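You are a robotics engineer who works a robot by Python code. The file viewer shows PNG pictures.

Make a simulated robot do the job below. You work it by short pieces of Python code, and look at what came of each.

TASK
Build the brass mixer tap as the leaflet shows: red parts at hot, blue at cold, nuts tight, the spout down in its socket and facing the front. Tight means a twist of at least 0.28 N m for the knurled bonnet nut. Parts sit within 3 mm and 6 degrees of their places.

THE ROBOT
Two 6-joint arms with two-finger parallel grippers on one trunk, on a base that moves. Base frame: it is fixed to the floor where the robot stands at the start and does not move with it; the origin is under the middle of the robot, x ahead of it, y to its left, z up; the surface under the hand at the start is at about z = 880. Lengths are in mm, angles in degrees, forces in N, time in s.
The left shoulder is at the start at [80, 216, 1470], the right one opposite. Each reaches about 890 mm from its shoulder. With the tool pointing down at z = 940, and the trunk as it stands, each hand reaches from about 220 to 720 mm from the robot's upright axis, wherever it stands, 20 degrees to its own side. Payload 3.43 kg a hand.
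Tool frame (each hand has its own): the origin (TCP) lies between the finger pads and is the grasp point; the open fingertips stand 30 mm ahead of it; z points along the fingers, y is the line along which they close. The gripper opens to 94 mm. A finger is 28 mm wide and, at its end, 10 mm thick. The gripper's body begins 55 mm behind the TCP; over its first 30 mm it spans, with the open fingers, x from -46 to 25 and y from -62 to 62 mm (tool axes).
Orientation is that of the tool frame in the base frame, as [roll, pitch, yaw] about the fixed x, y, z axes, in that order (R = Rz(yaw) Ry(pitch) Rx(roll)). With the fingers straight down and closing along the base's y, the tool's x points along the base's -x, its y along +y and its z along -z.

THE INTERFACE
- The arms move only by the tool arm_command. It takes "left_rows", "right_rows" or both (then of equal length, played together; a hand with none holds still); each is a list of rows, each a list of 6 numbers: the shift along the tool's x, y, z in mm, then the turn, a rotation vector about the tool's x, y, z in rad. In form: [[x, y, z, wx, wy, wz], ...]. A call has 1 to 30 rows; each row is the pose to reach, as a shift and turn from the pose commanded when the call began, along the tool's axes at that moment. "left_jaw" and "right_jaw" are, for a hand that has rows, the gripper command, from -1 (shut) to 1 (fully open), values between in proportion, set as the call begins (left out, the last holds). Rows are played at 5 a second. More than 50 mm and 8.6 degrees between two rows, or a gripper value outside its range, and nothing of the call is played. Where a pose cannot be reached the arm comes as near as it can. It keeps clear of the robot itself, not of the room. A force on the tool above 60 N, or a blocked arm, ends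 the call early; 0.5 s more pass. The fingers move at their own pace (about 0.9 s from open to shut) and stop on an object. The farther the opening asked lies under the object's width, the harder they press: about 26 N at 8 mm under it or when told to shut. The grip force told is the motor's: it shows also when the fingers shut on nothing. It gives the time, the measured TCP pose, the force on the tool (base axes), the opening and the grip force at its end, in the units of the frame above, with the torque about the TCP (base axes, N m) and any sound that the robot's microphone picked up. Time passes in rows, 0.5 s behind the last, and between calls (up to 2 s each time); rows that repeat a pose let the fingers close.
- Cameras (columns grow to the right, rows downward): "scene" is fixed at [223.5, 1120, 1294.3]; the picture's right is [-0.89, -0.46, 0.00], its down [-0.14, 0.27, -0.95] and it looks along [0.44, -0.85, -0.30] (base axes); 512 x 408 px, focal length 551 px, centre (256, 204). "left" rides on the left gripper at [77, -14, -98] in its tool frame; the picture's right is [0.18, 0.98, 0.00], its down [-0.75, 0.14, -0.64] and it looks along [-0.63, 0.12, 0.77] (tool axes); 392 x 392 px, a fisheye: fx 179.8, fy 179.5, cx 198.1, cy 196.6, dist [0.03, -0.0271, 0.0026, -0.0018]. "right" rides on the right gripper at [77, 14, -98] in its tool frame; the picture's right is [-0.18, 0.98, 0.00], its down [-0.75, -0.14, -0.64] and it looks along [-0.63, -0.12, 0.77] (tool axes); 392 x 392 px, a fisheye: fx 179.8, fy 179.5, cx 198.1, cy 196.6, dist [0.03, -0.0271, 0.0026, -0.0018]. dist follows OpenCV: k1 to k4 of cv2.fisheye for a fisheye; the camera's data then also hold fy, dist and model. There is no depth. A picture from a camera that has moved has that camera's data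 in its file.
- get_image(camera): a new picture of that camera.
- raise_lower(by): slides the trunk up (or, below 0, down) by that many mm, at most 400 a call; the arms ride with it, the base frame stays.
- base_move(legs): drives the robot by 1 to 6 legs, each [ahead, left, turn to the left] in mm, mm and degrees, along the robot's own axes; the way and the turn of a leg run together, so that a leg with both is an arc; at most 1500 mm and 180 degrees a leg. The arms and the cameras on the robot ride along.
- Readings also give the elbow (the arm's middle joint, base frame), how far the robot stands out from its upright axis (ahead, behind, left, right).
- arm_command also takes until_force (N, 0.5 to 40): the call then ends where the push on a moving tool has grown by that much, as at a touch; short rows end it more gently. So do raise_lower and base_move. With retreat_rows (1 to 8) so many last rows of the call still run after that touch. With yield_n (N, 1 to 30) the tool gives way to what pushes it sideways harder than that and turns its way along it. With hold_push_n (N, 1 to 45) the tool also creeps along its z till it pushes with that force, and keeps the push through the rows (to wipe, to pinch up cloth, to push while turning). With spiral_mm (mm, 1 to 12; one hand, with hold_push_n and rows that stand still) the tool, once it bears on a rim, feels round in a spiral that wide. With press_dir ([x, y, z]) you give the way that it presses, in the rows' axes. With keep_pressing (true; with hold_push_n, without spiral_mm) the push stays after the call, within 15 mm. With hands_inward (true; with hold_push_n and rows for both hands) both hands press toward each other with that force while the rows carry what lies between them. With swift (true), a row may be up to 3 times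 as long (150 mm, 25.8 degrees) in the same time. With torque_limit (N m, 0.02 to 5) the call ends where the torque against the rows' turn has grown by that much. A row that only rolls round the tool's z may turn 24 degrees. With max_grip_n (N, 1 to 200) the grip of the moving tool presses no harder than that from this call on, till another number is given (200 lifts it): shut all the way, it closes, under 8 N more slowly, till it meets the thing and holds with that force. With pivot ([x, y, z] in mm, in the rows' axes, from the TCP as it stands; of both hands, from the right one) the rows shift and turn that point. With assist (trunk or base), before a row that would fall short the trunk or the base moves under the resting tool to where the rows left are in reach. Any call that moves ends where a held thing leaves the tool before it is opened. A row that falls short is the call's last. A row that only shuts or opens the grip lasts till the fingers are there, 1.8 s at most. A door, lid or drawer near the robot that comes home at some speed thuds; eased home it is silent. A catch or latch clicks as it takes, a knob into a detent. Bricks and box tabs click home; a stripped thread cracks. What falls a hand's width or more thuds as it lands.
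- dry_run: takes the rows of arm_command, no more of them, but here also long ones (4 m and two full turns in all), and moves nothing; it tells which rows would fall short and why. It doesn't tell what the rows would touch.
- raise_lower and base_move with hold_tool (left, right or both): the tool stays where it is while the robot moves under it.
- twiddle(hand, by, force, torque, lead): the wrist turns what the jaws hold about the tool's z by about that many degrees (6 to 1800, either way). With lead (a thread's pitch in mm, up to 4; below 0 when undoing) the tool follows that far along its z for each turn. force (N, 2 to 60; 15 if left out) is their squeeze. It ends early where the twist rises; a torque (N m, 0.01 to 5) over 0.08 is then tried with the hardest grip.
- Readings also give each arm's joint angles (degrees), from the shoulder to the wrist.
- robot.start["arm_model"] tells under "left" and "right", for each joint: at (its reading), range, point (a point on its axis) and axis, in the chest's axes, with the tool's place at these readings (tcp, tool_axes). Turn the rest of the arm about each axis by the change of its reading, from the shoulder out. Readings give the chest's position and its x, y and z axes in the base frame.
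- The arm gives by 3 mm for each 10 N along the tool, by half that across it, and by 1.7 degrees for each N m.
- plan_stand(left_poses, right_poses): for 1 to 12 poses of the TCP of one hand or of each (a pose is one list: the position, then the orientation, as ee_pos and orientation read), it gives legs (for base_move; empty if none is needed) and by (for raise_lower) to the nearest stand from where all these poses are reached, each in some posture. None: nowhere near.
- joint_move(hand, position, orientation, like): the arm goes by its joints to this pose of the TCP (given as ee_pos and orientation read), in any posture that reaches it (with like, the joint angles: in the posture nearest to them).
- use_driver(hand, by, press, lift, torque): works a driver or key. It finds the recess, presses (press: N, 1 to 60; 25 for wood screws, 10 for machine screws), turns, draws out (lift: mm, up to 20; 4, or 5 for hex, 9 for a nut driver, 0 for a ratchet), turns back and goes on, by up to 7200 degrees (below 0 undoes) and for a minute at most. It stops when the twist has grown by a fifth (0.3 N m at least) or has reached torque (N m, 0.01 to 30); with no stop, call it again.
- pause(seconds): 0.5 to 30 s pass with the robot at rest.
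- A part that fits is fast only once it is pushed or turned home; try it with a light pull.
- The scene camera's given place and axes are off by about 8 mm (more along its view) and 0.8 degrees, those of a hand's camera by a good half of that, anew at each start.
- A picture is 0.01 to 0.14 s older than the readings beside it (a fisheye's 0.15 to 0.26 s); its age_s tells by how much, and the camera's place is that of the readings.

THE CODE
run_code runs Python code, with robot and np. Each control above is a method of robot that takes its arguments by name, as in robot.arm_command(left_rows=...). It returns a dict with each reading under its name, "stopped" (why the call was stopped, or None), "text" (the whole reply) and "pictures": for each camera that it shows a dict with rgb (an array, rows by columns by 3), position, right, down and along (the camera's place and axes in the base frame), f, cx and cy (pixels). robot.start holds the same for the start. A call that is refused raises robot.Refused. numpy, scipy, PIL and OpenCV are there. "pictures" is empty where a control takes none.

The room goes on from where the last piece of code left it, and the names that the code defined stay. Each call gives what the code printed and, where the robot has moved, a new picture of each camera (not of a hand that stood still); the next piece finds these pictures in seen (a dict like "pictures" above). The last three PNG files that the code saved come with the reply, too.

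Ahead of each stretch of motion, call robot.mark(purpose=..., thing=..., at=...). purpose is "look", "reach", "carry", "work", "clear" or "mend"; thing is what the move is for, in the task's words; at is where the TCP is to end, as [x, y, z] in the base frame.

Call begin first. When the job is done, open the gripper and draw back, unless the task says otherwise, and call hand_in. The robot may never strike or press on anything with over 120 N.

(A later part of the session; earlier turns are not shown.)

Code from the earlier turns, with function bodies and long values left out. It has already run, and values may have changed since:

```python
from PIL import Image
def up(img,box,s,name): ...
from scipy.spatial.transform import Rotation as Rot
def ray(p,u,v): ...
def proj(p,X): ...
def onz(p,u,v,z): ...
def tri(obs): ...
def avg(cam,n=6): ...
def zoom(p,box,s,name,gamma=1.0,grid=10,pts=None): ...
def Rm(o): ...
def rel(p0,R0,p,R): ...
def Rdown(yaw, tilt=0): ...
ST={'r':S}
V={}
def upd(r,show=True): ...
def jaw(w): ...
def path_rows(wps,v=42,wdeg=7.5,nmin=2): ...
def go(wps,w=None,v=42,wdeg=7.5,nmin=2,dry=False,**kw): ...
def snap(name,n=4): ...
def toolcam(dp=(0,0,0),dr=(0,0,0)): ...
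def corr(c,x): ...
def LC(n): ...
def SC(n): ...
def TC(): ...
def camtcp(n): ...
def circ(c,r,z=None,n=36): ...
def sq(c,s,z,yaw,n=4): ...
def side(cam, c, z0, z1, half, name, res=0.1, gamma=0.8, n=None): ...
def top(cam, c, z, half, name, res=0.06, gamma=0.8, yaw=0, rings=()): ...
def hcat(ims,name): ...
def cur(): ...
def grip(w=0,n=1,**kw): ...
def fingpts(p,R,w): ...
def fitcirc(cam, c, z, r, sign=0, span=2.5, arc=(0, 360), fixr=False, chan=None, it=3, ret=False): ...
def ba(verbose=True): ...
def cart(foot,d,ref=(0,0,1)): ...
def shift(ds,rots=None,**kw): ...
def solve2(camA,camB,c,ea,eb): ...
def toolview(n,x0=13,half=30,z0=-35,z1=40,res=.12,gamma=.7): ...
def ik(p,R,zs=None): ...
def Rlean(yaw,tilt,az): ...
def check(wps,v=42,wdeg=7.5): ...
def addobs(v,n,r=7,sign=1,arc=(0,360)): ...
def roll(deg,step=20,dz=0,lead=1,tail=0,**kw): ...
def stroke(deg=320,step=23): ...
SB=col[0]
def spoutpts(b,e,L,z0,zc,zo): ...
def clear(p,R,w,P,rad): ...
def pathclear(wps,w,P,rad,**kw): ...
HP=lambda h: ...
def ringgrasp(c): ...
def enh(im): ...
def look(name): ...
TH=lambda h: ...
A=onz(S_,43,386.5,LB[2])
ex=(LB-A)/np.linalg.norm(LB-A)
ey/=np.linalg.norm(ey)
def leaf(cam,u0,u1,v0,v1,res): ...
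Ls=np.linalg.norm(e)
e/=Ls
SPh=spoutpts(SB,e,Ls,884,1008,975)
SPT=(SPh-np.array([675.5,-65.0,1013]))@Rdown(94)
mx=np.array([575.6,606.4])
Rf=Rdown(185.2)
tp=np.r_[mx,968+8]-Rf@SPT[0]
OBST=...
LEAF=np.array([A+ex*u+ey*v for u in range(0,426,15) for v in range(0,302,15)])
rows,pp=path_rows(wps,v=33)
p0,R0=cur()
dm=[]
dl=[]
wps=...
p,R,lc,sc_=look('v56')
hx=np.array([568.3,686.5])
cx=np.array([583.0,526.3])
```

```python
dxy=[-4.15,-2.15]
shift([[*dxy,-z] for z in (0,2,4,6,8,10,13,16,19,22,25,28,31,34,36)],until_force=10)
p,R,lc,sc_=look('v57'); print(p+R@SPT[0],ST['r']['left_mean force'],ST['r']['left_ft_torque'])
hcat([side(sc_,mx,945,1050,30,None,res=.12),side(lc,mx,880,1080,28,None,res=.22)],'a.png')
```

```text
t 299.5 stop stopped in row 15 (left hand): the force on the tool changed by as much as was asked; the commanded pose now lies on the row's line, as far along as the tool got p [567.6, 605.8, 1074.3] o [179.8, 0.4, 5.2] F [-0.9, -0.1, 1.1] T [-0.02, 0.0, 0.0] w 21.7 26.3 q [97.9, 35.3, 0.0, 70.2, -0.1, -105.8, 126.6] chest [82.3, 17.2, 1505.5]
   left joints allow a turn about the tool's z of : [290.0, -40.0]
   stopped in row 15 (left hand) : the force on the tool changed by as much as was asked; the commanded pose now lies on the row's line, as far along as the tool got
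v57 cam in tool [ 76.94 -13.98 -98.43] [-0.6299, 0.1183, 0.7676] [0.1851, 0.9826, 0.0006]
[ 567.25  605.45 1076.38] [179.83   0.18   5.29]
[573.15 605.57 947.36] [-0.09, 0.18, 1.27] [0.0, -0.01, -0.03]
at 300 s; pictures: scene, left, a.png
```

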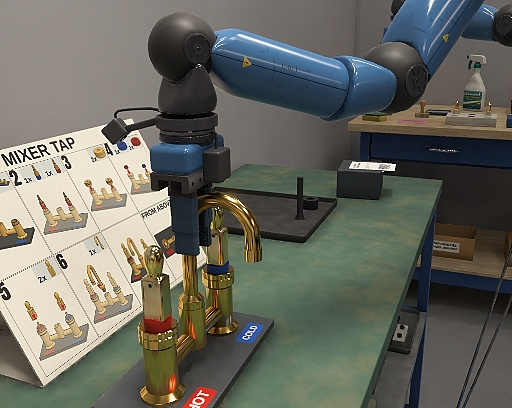

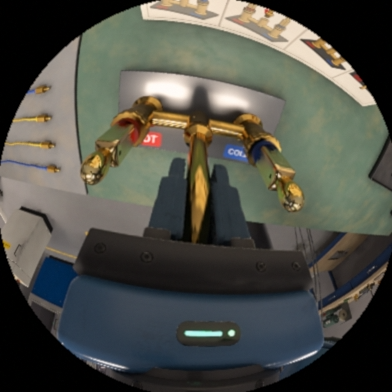

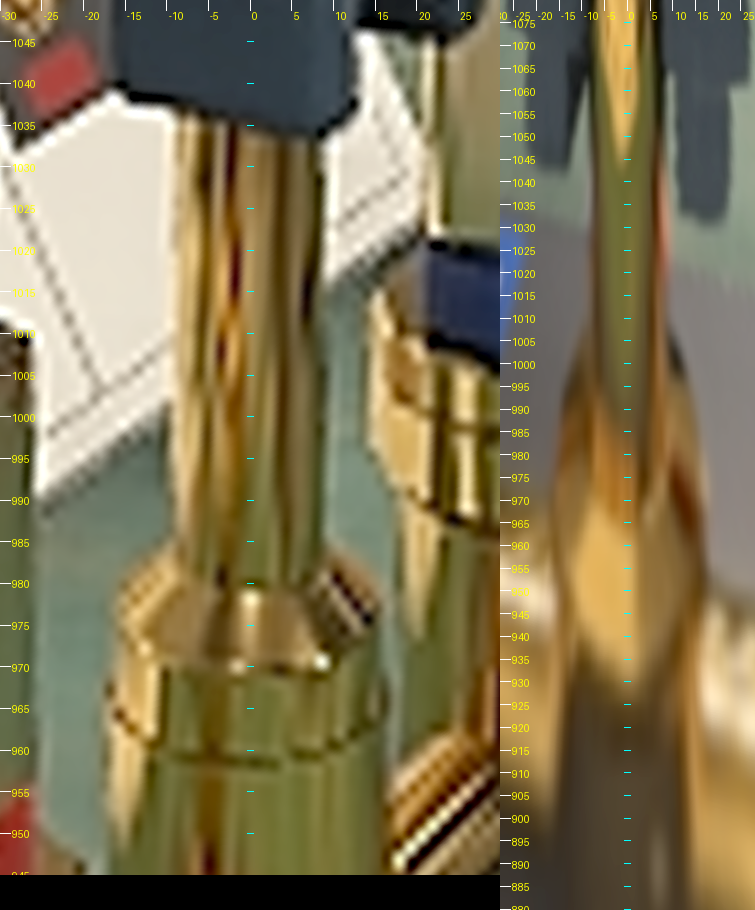

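```python
p,R=cur()
wps=[(p+[4,0,32],Rf),([610,609,1145],Rlean(185.2,2,52)),([660,605,1195],Rlean(185.2,9,52))]
SPW=p+SPT@R.T
print(pathclear(wps,52,SPW,9),pathclear(wps,52,OBST,11))
robot.mark(purpose='clear',thing='spout',at=[660,605,1195])
grip(52)
go(wps,v=28)
p,R,lc,sc_=look('v58')
zoom(sc_,(110,180,290,408),4.6,'a.png',grid=0)
M=spoutpts(np.r_[mx,0],np.array([np.cos(np.radians(185.2)),np.sin(np.radians(185.2))]),Ls,985,1071,1036)
zoom(sc_,(160,185,280,320),7,'b.png',pts=proj(sc_,M)); i1=Image.open('b.png').copy()
zoom(lc,(110,95,290,250),4.5,'b.png',pts=proj(lc,M)); hcat([i1,Image.open('b.png').copy()],'b.png')
d=np.abs(V['v58']['scene']['rgb'].astype(float)-V['v2']['scene']['rgb']).max(2)
Image.fromarray(np.clip(d*3,0,255).astype(np.uint8)).resize((1024,816)).save('c.png')
```

```text
('f-', np.float64(16.8)) ('t+', np.float64(33.5))
t 301.0 stop None p [566.7, 605.2, 1073.2] o [179.8, 0.3, 5.2] F [-0.3, -0.1, -0.3] T [-0.03, -0.01, 0.02] w 51.5 0.1 q [97.9, 35.0, 0.0, 70.3, -0.1, -105.6, 126.6] chest [82.1, 17.0, 1505.5]
   left_mean force : [0.03, -0.07, 0.71]
   right_mean force : [-0.19, -0.07, 0.09]
   left joints allow a turn about the tool's z of : [290.0, -40.0]
t 302.8 stop None p [659.3, 601.9, 1195.7] o [-173.4, -6.6, 4.9] F [0.0, -0.6, 0.1] T [0.01, -0.01, 0.0] w 51.5 0.0 q [90.4, 44.1, 0.0, 75.9, 0.2, -110.8, 134.2] chest [82.3, 17.0, 1505.5]
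   left joints allow a turn about the tool's z of : [300.0, -30.0]
v58 cam in tool [ 76.94 -14.06 -98.08] [-0.6311, 0.1194, 0.7665] [0.185, 0.9828, -0.001]
[ 658.5   601.82 1196.1 ] [-173.58   -6.56    4.87]
at 303 s; pictures: scene, left, a.png, b.png, c.png
```

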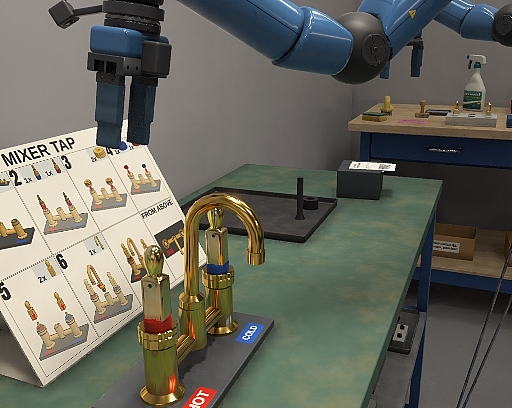

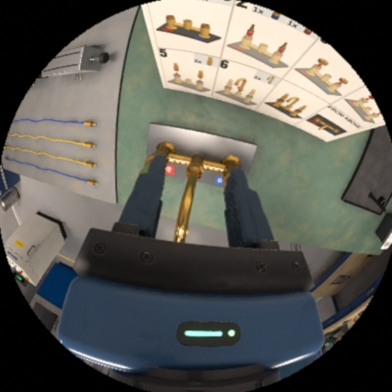

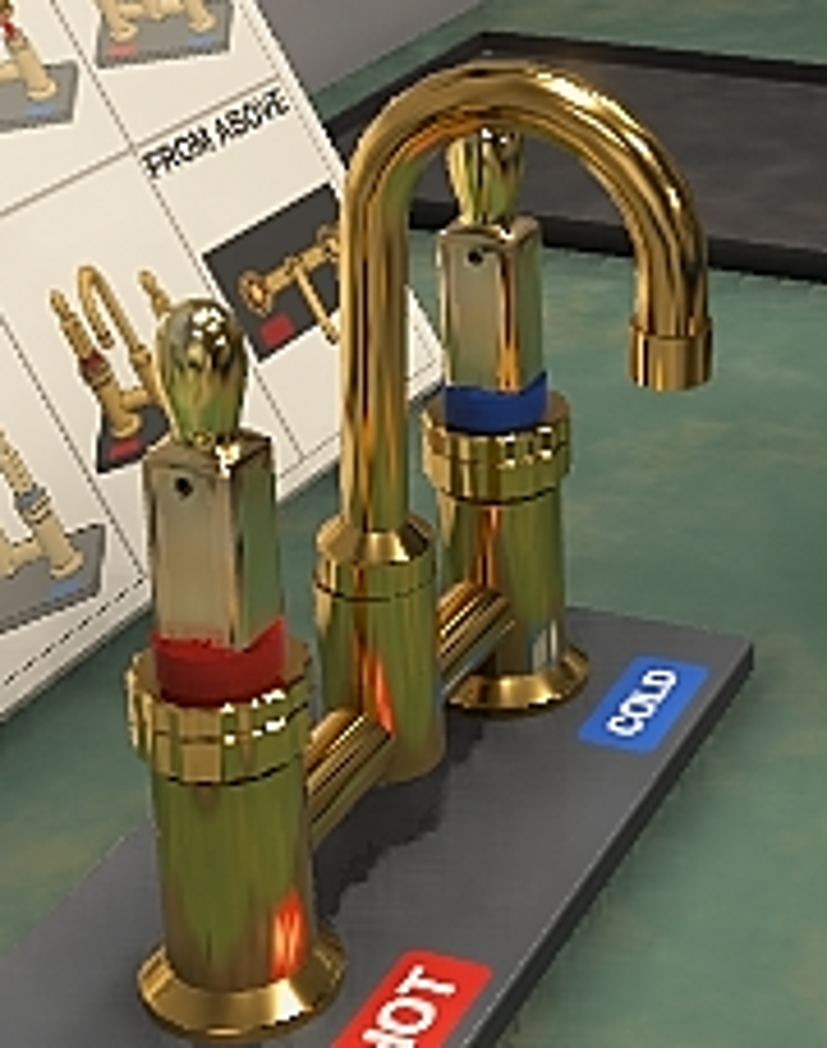

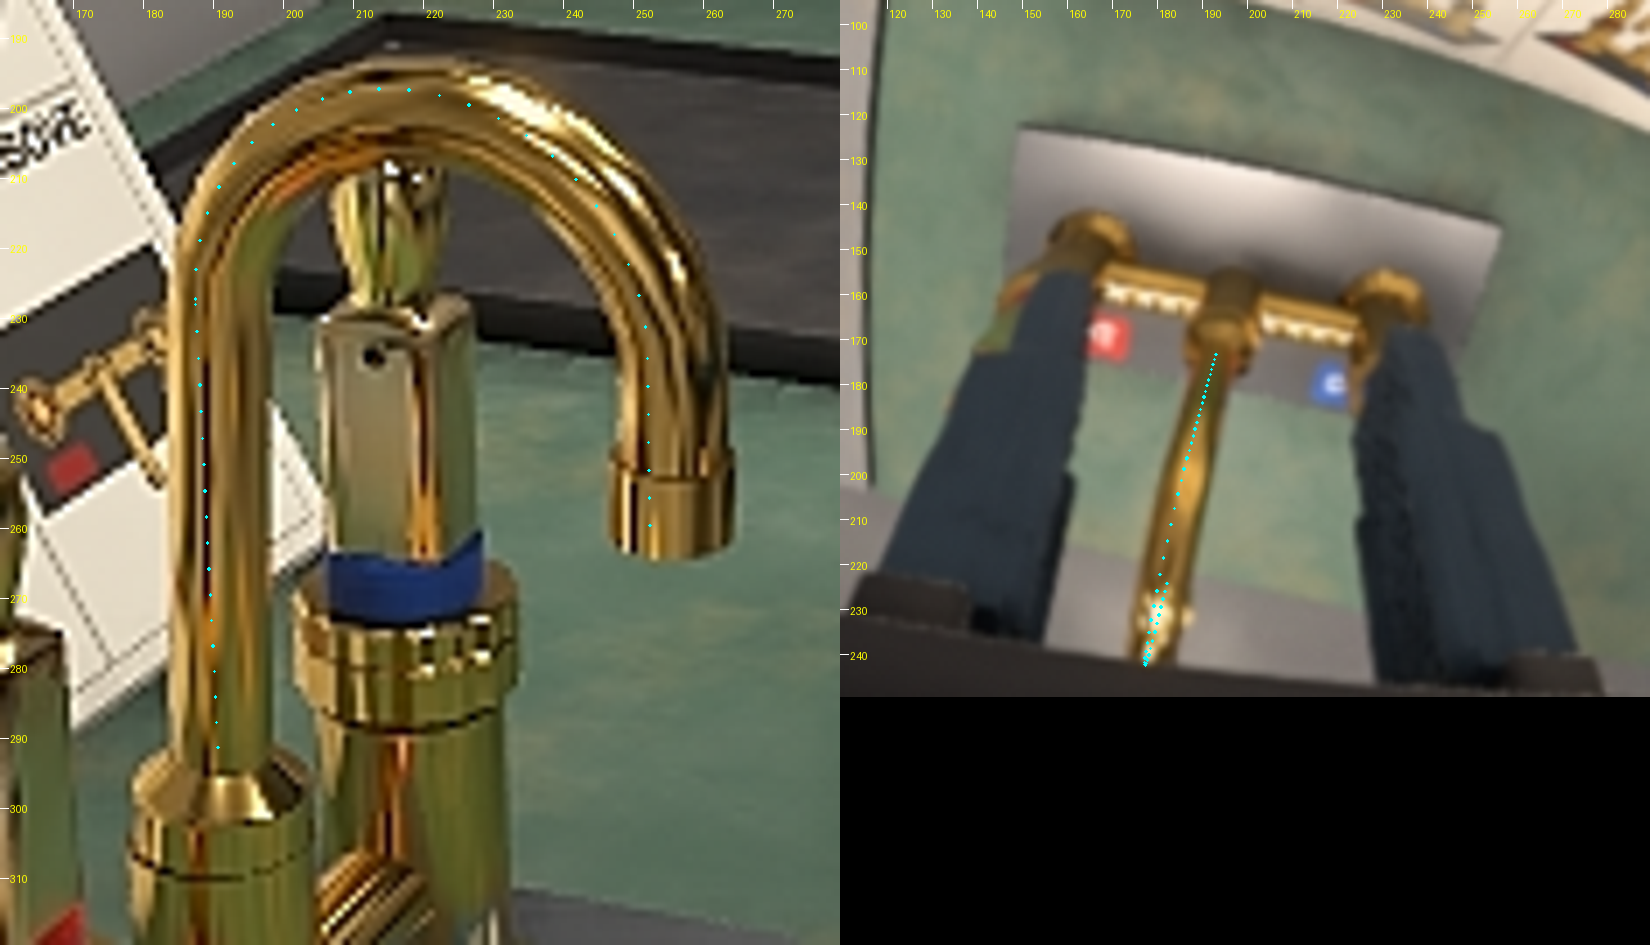

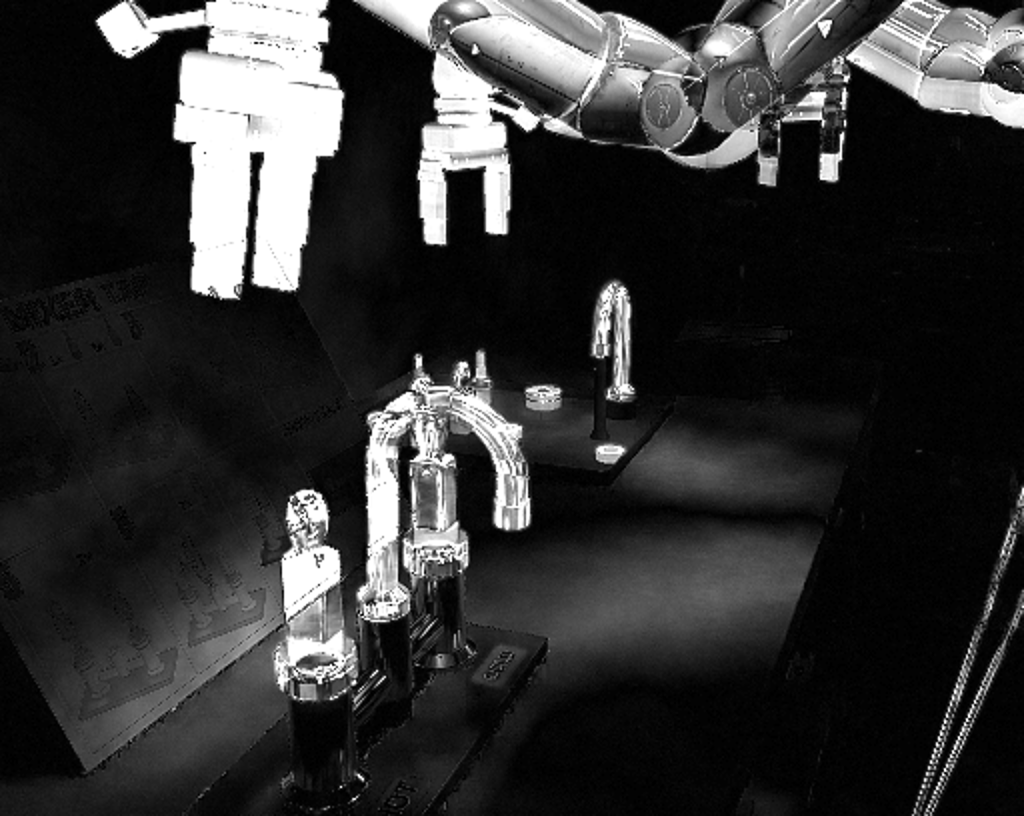

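Request:
hand_in()

```text
Handed in.
```

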